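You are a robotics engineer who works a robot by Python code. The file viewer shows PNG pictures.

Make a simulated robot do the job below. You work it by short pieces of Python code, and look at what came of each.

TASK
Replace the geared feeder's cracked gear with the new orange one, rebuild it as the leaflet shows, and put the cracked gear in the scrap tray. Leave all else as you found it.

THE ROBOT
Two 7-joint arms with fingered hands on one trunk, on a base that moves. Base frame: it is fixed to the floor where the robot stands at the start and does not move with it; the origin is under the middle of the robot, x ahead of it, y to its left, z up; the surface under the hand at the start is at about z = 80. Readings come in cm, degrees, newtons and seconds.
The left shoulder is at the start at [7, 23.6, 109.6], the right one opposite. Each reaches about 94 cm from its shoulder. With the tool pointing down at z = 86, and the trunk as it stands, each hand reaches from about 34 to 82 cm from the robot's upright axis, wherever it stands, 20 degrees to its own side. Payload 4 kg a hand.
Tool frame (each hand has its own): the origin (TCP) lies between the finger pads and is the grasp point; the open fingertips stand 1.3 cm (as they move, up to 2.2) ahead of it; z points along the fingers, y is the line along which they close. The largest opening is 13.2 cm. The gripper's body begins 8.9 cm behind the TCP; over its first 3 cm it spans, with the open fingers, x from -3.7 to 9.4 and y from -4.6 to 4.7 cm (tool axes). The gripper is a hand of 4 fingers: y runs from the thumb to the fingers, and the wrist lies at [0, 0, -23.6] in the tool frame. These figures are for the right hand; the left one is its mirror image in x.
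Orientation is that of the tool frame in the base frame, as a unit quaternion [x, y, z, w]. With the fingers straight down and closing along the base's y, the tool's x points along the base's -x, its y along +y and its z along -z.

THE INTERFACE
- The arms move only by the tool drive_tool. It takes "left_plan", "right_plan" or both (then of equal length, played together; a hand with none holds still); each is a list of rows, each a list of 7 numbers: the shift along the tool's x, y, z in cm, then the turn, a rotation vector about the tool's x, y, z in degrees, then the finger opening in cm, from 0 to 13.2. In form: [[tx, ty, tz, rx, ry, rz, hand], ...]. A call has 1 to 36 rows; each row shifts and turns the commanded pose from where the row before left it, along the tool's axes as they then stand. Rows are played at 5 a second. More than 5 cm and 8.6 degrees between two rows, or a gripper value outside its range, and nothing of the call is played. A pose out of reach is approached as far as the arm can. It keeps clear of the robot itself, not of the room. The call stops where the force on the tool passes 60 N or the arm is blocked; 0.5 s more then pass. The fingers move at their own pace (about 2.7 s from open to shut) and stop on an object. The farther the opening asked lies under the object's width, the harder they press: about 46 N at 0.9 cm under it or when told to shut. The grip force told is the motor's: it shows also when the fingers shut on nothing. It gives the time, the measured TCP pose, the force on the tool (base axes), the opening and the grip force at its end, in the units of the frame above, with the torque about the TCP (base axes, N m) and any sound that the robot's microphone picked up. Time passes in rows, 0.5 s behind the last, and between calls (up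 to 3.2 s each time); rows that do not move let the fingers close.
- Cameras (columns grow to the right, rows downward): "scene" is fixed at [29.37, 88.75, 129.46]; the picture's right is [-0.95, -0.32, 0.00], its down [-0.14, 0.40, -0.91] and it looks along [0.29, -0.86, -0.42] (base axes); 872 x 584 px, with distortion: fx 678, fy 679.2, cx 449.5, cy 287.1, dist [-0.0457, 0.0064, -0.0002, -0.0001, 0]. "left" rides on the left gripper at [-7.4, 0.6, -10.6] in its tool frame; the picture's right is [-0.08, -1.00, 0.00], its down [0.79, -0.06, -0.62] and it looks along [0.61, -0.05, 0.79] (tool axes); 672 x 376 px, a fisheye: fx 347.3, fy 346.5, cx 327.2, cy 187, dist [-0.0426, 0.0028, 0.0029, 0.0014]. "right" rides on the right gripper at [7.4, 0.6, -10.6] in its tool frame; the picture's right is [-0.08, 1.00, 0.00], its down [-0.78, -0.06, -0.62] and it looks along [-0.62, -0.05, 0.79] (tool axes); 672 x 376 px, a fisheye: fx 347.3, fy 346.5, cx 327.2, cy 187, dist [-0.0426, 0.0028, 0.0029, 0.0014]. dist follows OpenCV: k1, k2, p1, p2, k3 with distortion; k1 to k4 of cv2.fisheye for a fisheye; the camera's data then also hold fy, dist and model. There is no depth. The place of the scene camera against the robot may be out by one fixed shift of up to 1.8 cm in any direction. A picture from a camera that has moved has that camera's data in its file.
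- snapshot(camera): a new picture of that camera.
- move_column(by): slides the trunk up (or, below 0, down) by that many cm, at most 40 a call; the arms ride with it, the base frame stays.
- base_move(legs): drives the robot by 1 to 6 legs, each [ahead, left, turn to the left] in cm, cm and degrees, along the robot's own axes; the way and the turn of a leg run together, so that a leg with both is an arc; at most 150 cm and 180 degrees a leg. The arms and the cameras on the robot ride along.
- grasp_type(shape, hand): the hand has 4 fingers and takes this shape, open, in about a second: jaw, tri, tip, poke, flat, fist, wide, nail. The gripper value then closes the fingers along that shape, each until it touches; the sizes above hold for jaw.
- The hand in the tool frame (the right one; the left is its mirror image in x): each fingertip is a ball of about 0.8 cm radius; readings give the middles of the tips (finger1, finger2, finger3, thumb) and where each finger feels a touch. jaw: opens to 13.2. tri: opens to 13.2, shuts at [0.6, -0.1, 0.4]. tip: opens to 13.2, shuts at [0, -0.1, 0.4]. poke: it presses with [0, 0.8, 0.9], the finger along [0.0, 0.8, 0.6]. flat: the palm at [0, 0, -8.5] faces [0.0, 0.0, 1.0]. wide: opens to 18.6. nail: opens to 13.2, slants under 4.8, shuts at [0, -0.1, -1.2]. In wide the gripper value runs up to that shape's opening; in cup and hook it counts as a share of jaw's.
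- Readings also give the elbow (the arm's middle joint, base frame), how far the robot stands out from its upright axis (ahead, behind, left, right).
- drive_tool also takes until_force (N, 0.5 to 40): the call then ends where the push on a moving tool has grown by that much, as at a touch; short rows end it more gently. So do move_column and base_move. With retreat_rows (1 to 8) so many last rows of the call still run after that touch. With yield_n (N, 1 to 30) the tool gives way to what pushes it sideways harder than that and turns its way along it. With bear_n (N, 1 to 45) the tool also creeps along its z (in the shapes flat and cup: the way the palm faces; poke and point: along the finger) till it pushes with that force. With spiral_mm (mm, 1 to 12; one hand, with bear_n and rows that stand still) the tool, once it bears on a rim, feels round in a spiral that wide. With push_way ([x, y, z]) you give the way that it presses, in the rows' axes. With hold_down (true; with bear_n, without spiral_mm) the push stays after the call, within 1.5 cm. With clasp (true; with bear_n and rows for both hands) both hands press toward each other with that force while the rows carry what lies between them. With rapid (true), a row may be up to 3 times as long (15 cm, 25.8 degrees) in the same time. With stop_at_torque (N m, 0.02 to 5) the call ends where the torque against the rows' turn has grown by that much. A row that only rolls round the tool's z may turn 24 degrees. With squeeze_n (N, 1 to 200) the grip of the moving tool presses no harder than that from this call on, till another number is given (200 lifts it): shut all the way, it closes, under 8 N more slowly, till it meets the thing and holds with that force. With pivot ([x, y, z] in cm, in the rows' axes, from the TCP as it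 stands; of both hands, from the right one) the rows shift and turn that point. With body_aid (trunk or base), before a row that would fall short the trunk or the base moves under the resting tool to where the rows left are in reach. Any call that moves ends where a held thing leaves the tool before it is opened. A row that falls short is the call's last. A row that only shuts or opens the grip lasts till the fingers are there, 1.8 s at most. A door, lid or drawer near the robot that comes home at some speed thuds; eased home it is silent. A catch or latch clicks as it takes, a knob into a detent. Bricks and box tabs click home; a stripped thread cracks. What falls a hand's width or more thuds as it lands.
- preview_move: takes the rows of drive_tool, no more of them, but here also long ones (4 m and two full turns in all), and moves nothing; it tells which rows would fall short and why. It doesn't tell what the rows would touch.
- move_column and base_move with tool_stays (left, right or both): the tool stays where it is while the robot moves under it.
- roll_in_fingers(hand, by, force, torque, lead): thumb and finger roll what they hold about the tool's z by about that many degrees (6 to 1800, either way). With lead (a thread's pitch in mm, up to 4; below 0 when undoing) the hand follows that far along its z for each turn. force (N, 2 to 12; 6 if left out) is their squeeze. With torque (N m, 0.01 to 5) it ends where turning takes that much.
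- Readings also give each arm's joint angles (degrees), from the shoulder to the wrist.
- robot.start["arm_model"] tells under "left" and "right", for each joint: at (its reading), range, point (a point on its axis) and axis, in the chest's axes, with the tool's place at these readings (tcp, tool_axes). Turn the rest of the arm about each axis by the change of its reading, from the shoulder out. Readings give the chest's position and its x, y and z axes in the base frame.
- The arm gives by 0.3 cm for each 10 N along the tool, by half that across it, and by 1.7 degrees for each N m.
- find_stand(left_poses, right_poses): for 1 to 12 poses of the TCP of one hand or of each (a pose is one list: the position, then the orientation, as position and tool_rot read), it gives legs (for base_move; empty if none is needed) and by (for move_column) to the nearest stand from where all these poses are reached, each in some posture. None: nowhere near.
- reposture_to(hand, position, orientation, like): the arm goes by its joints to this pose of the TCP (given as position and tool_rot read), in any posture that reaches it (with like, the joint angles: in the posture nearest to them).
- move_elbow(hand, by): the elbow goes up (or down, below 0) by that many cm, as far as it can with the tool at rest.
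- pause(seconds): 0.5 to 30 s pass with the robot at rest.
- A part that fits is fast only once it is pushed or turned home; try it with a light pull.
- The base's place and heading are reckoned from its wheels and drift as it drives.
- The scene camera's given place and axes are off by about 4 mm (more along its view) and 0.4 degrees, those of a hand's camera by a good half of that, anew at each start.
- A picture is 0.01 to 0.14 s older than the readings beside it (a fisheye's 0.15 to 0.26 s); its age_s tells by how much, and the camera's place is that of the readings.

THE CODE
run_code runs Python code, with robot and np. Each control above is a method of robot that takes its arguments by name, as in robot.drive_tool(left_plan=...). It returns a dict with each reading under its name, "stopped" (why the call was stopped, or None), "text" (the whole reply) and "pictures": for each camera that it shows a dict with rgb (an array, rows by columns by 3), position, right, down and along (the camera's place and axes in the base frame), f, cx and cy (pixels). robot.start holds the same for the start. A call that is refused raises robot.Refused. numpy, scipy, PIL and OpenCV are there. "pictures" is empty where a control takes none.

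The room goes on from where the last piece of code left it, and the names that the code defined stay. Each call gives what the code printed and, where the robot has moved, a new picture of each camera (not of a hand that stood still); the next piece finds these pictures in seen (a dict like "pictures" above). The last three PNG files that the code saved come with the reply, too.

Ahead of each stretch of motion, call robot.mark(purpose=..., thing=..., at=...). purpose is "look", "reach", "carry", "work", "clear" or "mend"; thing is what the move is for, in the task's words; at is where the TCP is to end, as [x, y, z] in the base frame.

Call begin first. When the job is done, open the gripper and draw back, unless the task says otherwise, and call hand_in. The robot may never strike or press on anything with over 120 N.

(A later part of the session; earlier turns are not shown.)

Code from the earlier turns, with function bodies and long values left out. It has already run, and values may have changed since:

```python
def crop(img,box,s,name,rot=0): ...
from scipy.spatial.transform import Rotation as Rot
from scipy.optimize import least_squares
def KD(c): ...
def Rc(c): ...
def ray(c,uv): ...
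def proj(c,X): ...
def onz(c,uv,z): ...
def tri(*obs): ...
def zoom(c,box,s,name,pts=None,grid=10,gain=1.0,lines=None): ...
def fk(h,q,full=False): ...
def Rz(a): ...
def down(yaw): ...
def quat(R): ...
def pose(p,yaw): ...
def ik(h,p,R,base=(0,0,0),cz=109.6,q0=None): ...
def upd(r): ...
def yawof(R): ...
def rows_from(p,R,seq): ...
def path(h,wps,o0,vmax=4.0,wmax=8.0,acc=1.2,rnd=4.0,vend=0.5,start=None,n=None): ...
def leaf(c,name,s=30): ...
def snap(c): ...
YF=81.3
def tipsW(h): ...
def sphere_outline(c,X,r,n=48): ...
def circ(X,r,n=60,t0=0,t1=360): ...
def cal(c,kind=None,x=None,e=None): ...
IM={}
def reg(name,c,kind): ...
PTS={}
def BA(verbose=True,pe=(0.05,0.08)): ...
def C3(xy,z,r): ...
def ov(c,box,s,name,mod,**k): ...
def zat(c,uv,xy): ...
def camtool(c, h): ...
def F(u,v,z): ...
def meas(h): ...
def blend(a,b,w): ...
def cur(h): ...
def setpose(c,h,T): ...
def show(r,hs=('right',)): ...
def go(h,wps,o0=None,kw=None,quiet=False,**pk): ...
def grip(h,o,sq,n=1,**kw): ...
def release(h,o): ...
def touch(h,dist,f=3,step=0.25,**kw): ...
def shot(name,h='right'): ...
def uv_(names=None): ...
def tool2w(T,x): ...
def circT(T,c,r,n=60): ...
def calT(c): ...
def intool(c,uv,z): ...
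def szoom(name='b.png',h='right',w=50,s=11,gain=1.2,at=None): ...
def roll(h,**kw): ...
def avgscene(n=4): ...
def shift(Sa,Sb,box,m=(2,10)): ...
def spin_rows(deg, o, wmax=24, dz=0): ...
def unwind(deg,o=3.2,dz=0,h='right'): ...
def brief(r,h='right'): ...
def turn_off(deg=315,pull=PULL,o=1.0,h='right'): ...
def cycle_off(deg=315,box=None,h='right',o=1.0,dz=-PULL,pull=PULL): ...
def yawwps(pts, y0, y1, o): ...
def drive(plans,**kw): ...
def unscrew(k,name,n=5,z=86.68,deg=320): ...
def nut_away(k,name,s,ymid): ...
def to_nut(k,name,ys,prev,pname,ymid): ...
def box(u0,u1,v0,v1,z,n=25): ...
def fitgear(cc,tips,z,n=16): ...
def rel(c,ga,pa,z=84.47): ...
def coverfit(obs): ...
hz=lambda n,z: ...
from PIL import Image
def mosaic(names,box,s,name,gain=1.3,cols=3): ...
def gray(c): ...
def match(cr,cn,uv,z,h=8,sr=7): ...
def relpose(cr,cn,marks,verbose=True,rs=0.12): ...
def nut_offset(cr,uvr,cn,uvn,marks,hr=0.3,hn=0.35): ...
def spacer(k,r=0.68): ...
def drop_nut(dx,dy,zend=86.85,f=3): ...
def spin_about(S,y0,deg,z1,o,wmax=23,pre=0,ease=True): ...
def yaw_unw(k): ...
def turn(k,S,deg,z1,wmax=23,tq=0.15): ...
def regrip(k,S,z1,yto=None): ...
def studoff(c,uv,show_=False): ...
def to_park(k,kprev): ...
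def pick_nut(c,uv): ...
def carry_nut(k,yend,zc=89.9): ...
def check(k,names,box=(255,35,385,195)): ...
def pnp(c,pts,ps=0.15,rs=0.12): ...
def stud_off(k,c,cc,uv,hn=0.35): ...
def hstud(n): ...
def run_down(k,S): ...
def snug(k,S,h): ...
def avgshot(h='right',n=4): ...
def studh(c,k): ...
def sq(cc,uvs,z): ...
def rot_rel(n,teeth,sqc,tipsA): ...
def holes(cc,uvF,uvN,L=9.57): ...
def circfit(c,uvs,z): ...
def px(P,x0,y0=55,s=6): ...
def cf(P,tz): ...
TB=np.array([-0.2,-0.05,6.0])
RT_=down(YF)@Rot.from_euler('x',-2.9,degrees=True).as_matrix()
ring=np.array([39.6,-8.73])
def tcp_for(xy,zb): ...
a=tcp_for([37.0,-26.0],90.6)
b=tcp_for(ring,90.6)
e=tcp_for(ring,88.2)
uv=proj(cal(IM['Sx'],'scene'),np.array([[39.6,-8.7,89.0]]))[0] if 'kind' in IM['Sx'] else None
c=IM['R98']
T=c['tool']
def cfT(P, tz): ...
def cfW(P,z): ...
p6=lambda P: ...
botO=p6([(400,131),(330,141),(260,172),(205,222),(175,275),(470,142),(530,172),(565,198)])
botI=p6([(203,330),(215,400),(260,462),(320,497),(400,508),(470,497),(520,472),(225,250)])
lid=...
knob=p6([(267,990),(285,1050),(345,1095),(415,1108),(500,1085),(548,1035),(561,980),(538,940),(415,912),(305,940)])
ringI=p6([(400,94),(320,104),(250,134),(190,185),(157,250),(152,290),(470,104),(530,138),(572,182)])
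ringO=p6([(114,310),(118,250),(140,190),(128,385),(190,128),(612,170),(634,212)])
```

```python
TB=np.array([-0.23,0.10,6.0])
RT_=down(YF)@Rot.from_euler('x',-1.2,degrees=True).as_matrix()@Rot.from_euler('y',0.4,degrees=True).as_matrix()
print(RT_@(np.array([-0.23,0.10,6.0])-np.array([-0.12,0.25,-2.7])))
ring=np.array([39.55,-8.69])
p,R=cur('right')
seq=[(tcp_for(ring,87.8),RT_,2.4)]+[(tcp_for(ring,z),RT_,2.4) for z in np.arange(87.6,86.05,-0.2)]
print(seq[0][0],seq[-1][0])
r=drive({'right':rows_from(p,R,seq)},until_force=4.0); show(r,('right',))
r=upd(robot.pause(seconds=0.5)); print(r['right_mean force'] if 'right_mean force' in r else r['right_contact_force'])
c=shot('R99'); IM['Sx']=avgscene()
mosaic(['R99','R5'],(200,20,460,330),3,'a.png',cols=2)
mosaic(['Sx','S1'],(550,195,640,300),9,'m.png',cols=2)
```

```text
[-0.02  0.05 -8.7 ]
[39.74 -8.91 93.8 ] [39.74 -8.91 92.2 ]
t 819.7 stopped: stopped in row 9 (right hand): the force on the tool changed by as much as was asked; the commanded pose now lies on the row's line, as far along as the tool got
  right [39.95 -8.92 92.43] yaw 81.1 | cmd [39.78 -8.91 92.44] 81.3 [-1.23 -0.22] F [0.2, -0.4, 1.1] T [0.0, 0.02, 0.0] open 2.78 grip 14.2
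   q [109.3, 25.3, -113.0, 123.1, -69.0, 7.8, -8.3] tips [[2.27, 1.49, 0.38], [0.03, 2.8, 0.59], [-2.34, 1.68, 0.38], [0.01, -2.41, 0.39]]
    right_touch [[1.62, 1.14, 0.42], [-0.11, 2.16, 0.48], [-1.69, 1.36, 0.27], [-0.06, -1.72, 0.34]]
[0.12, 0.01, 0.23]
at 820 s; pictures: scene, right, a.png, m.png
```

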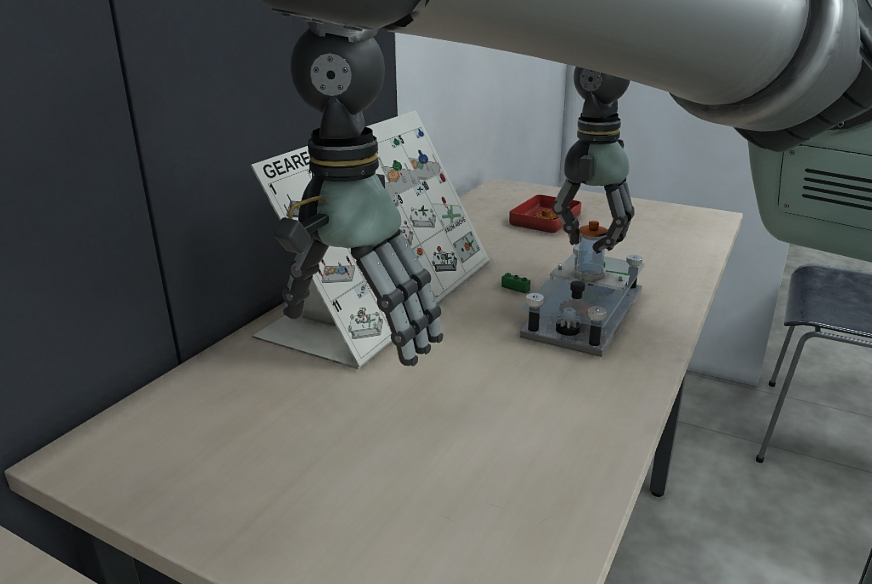

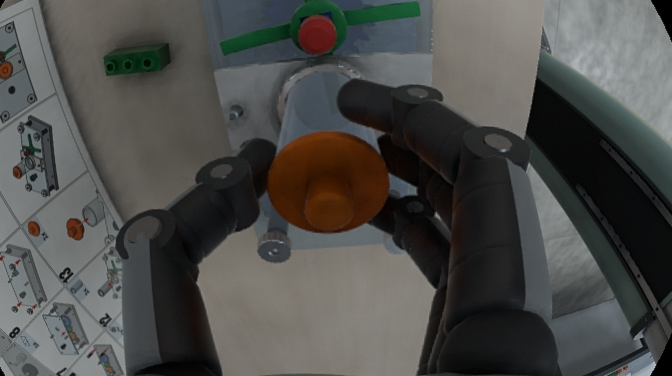

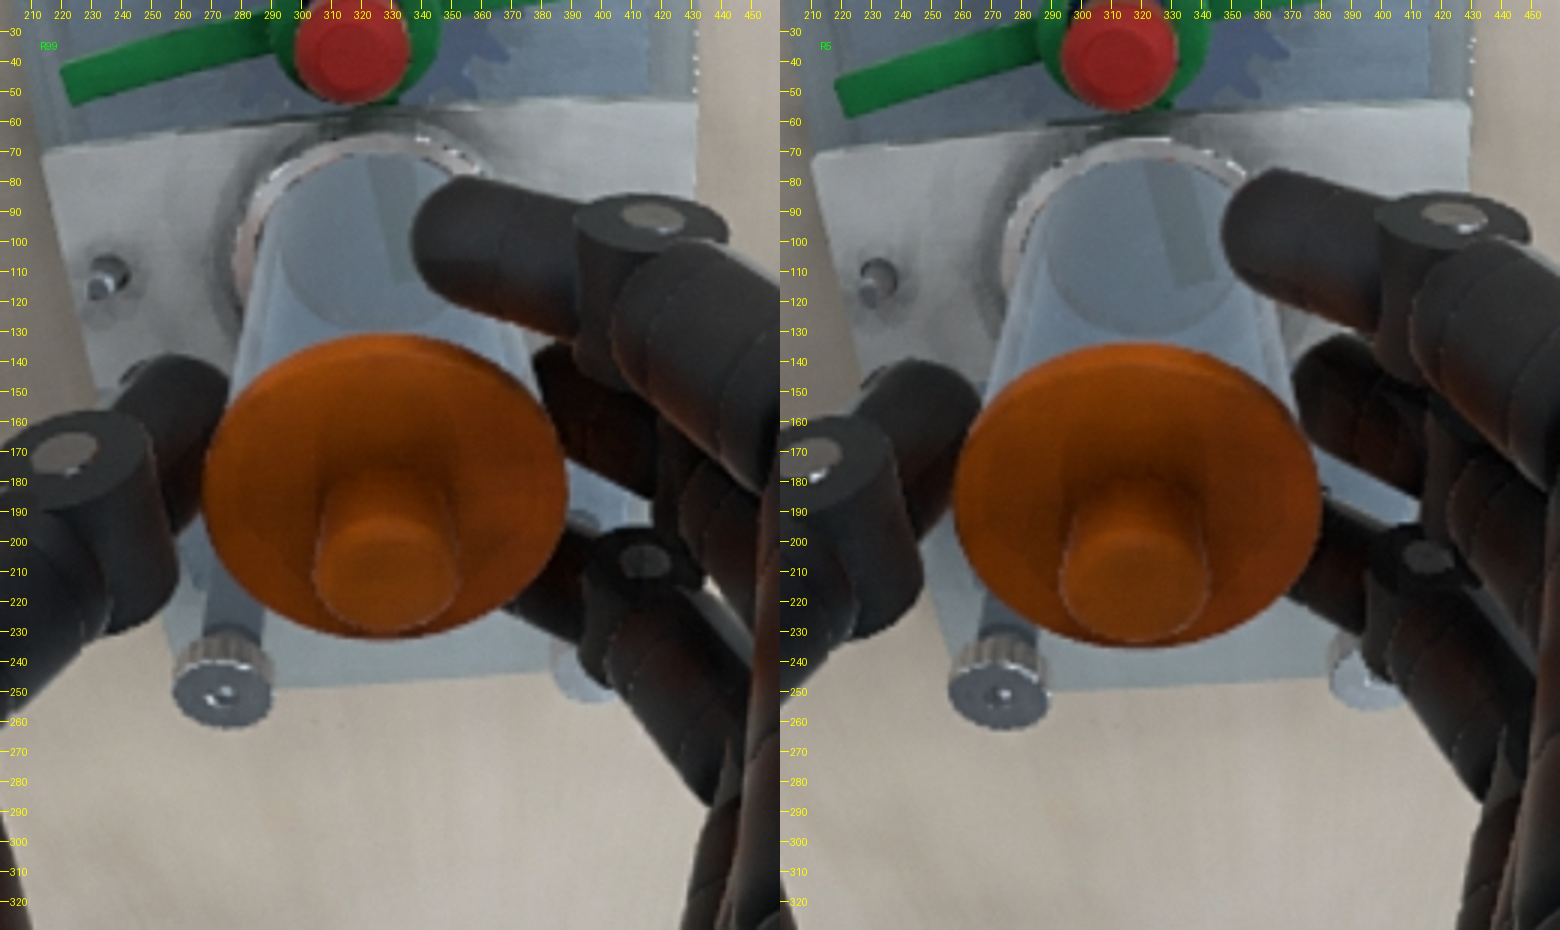

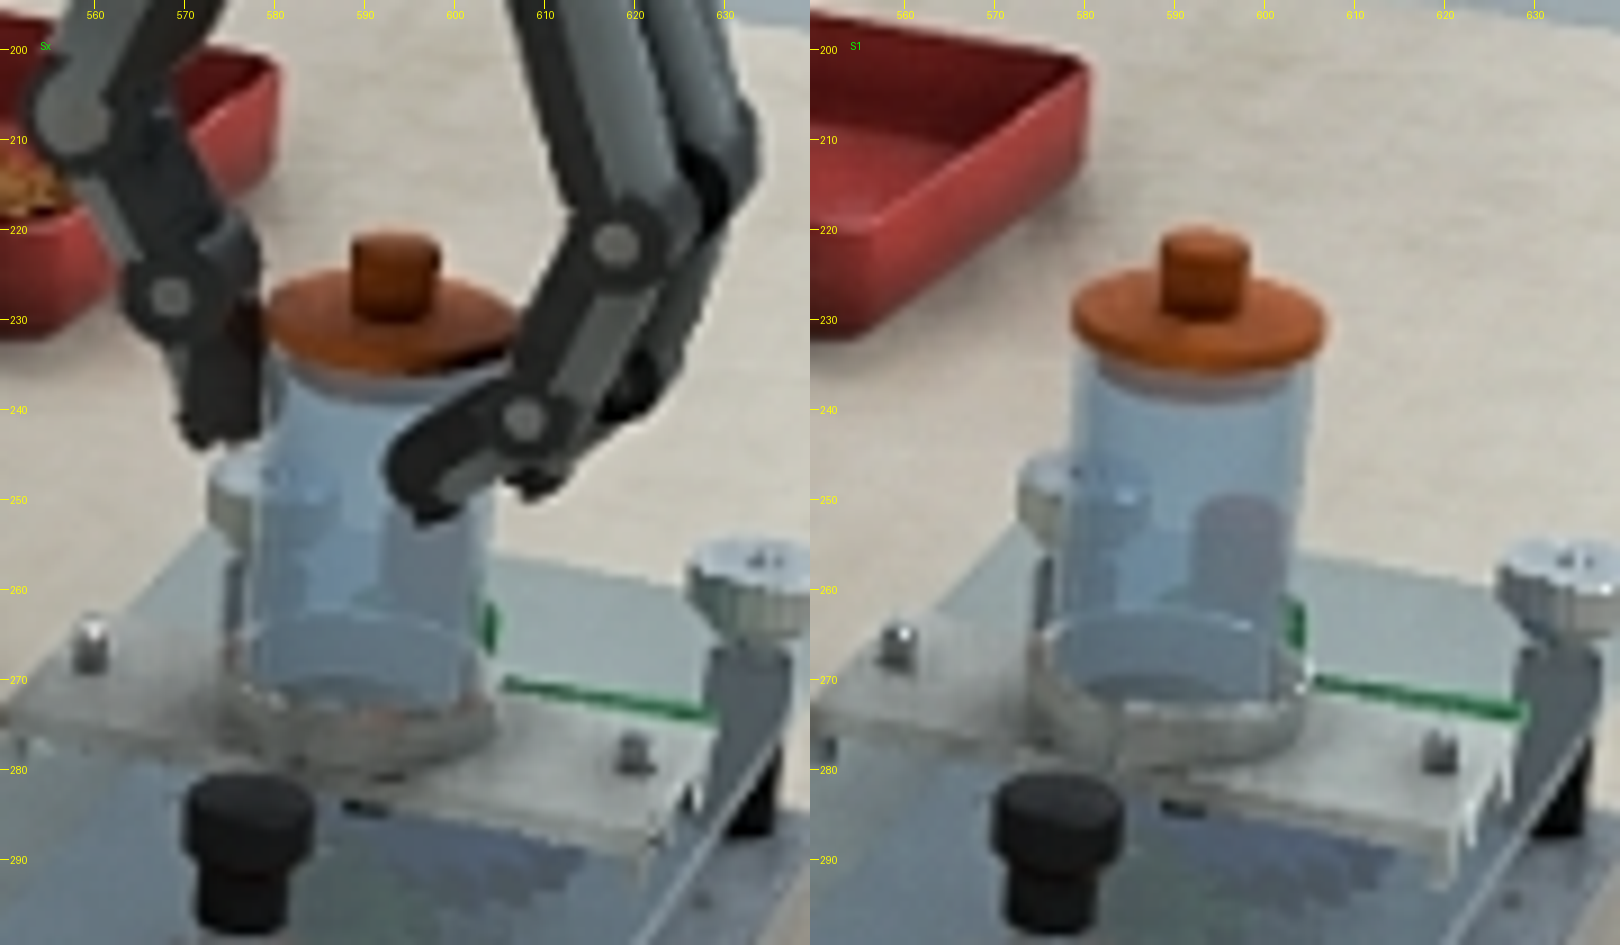

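```python
robot.mark(purpose='clear',thing='clear tube with orange lid',at=[36.5,-24,104])
p,R=cur('right')
rows=[[0,0,0,0,0,0,o] for o in (3.6,4.6,5.6,6.6,7.5,7.5)]
rows+=path('right',[(p+[0,0,6.0],R,8.0,2.0),(np.array([36.5,-24,104.0]),down(YF),10.0,3.5)],7.5,vmax=3.5,acc=0.8,rnd=2.0,vend=0.5)
print(len(rows))
r=drive({'right':rows}); show(r,('right',)); print(r.get('heard'))
r=upd(robot.pause(seconds=0.5))
c=shot('R100'); IM['Sx']=avgscene()
Image.fromarray(c['rgb']).resize((1344,752),Image.BICUBIC).save('a.png')
mosaic(['Sx','S1'],(490,180,660,365),5,'m.png',cols=2)
```

```text
17
t 826.6 stopped: None
  right [ 36.43 -24.15 103.97] yaw 81.2 | cmd [ 36.49 -24.03 104.  ] 81.3 [0.03 0.02] F [-0.4, -0.4, -0.5] T [0.0, -0.01, 0.01] open 9.88 grip 0.1
   q [133.6, 48.5, -122.8, 125.1, -75.2, 23.3, -32.4] tips [[2.32, 5.82, 0.51], [0.0, 5.76, 0.46], [-2.27, 5.69, 0.43], [0.02, -5.93, 0.43]]
None
at 827 s; pictures: scene, right, a.png, m.png
```

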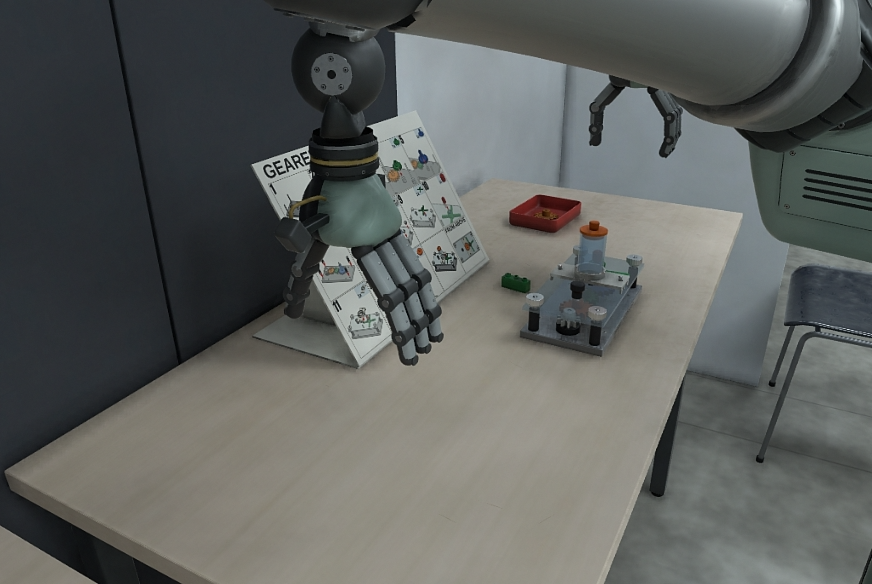

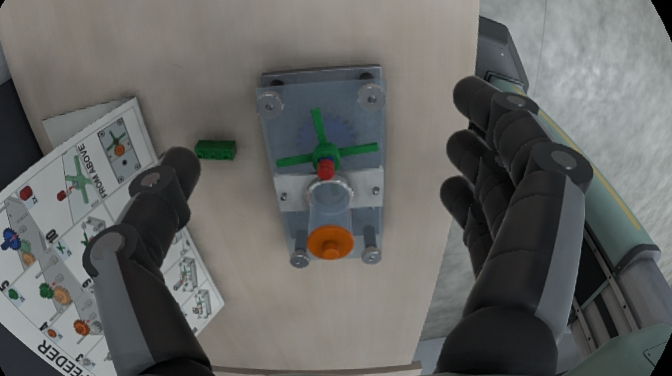

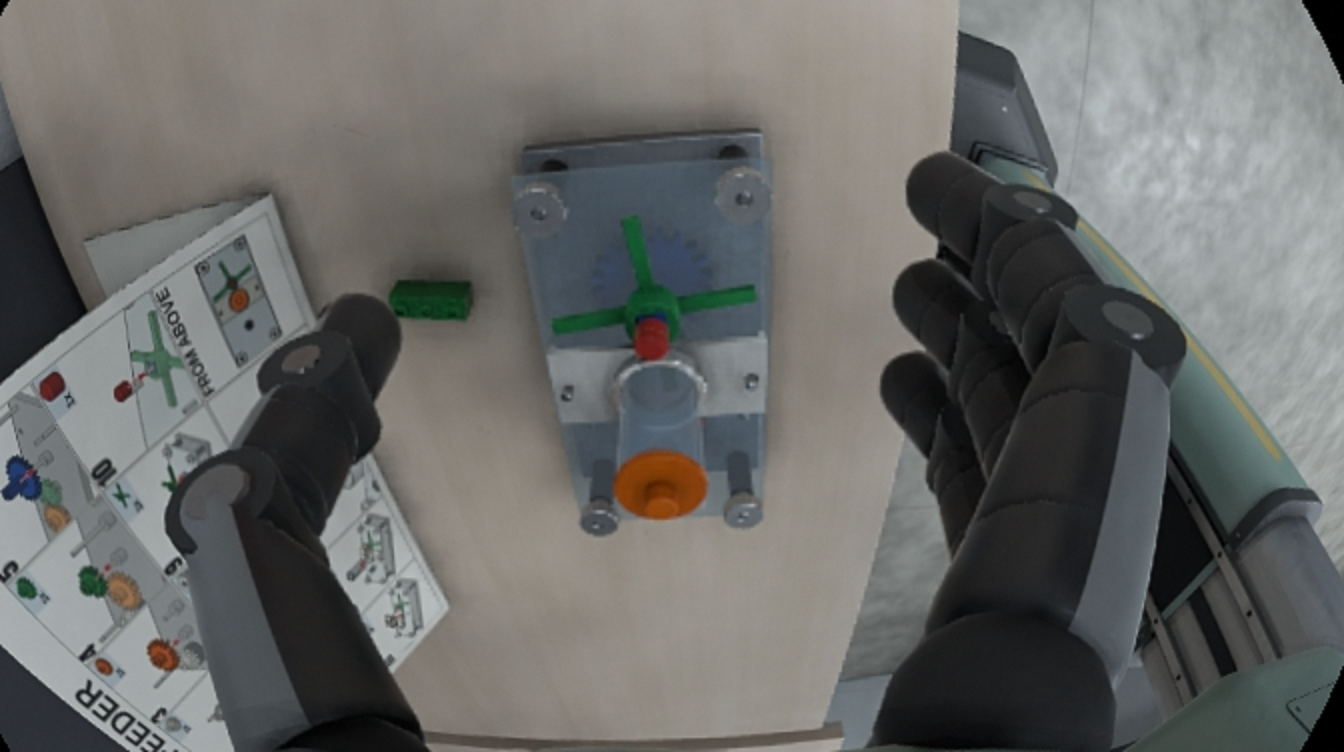

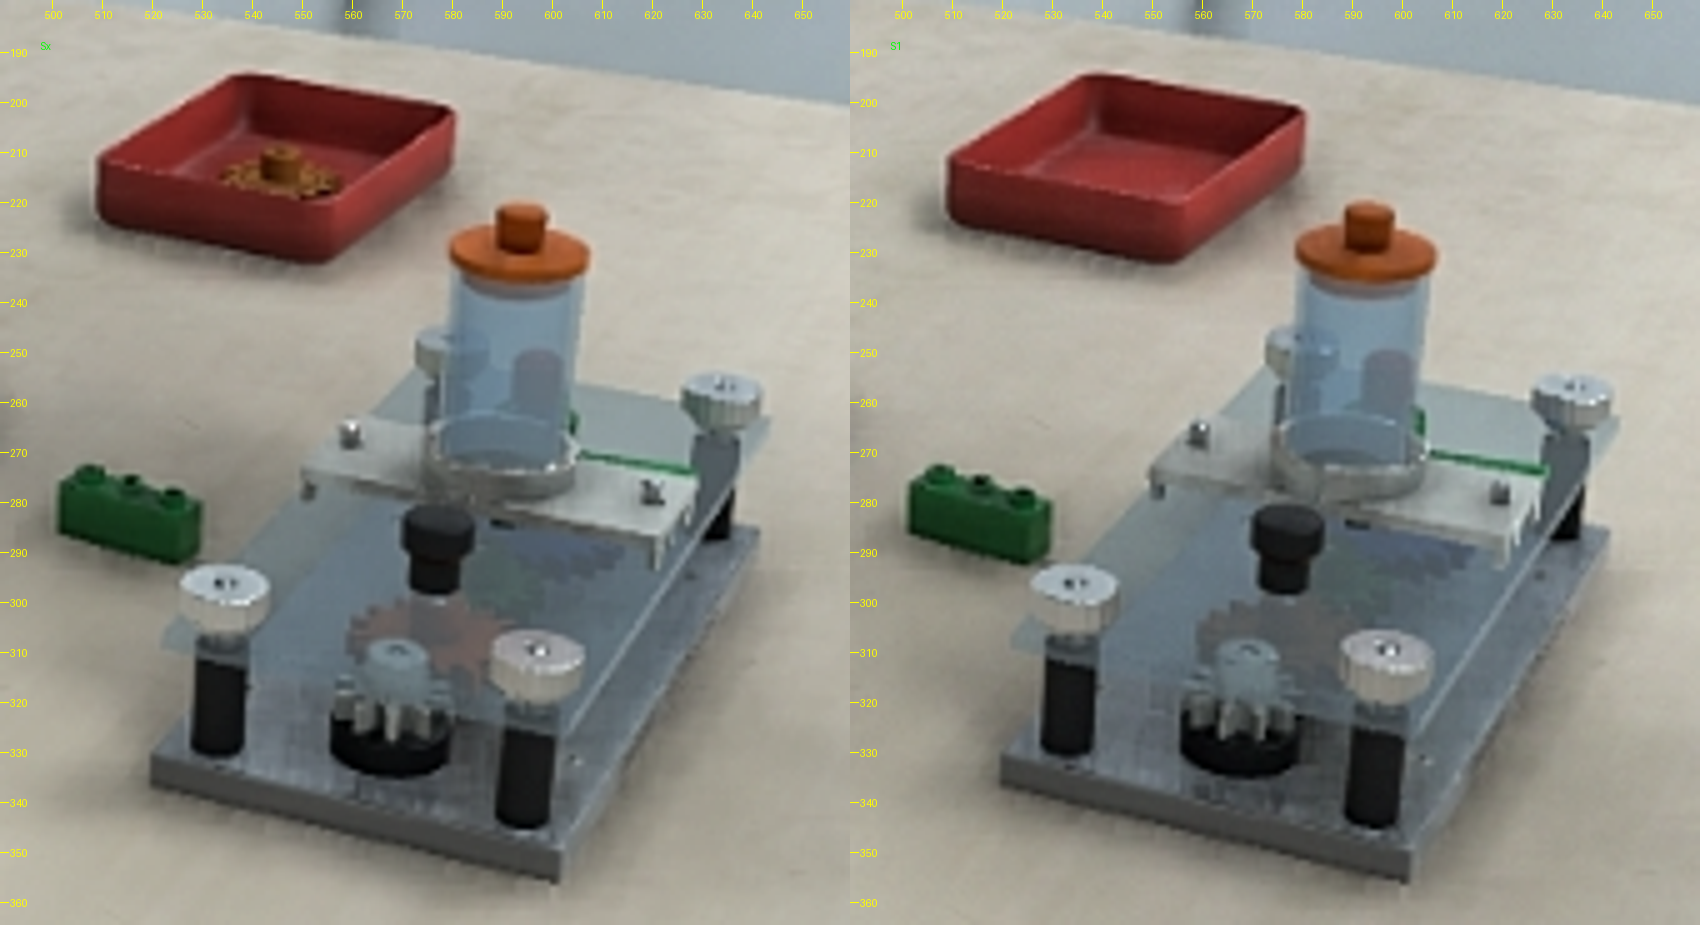

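```python
A=IM['Sx']['rgb'].astype(float); B=IM['S1']['rgb'].astype(float)
g=(B[400:500,200:500].mean((0,1))/A[400:500,200:500].mean((0,1)))
d=np.abs(A*g-B).max(2)
Image.fromarray(np.clip(d*4,0,255).astype(np.uint8)).crop((230,90,760,400)).resize((1590,930),Image.BICUBIC).save('a.png')
o=Image.new('RGB',(1744,584)); o.paste(Image.fromarray(IM['Sx']['rgb'].astype(np.uint8)),(0,0)); o.paste(Image.fromarray(robot.start['pictures']['scene']['rgb']),(872,0)); o.save('b.png')
zoom(IM['R100'],(240,50,410,280),5,'m.png',gain=1.3)
```

```text
at 827 s; pictures: a.png, b.png, m.png
```

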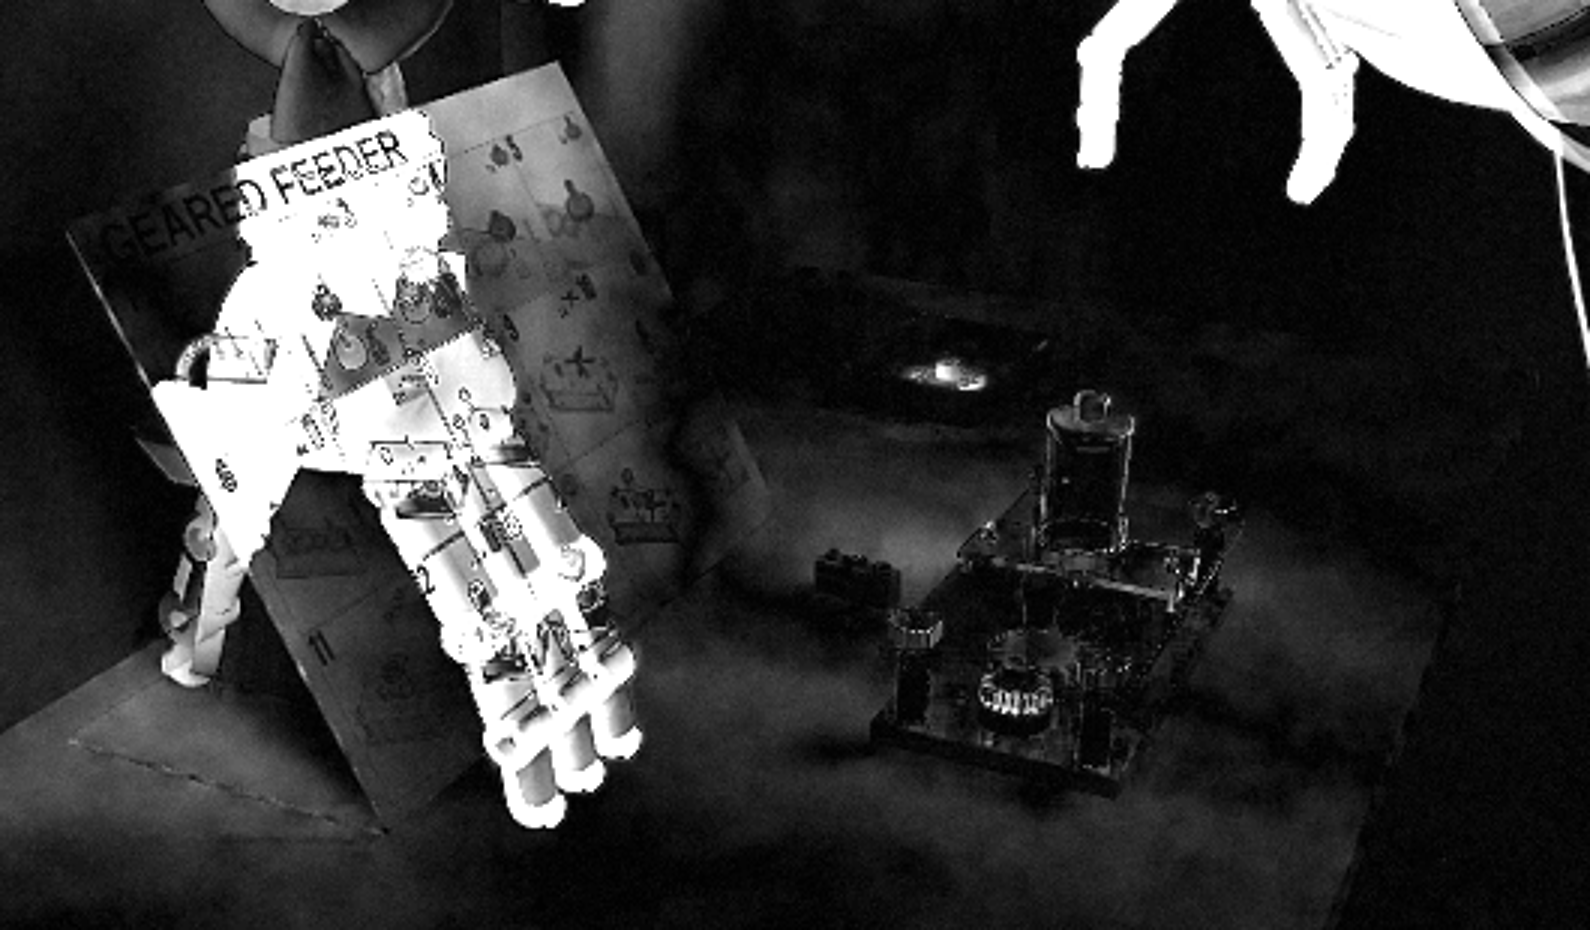

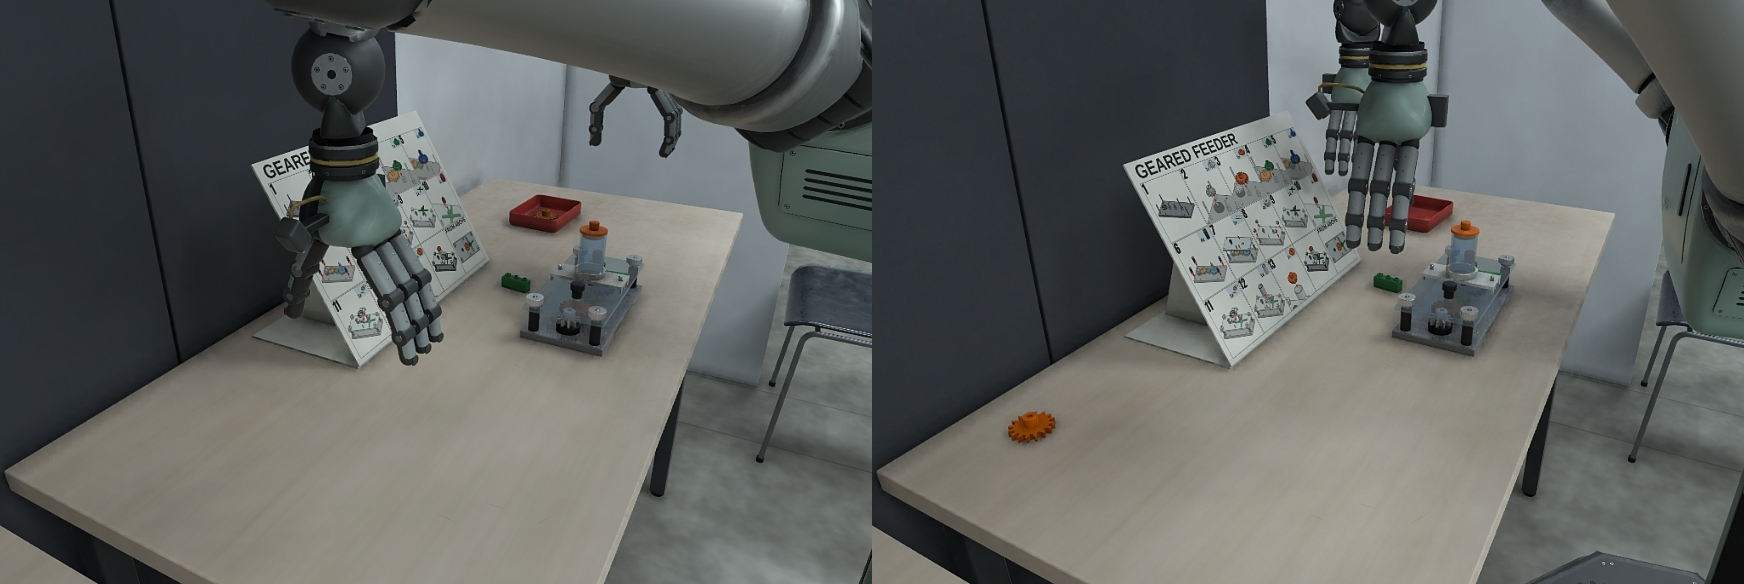

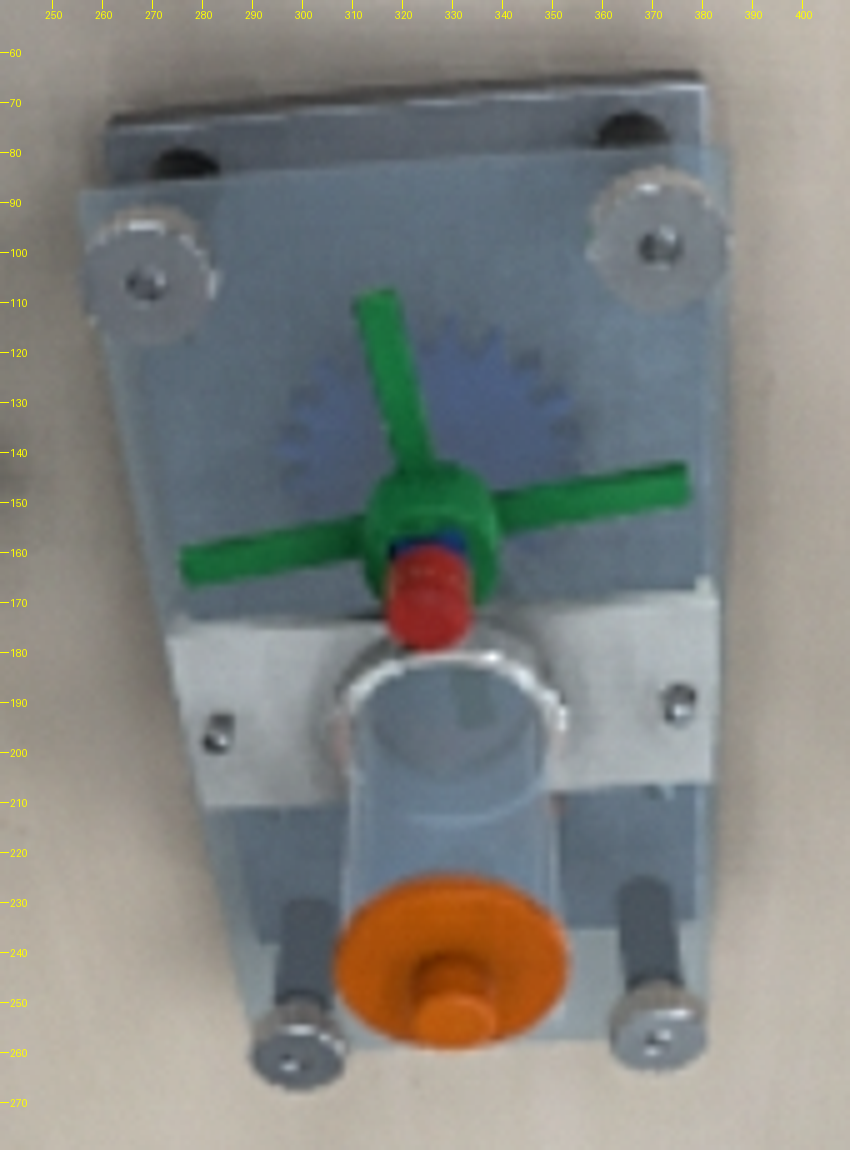

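Request:
hand_in()

```text
Handed in.
```

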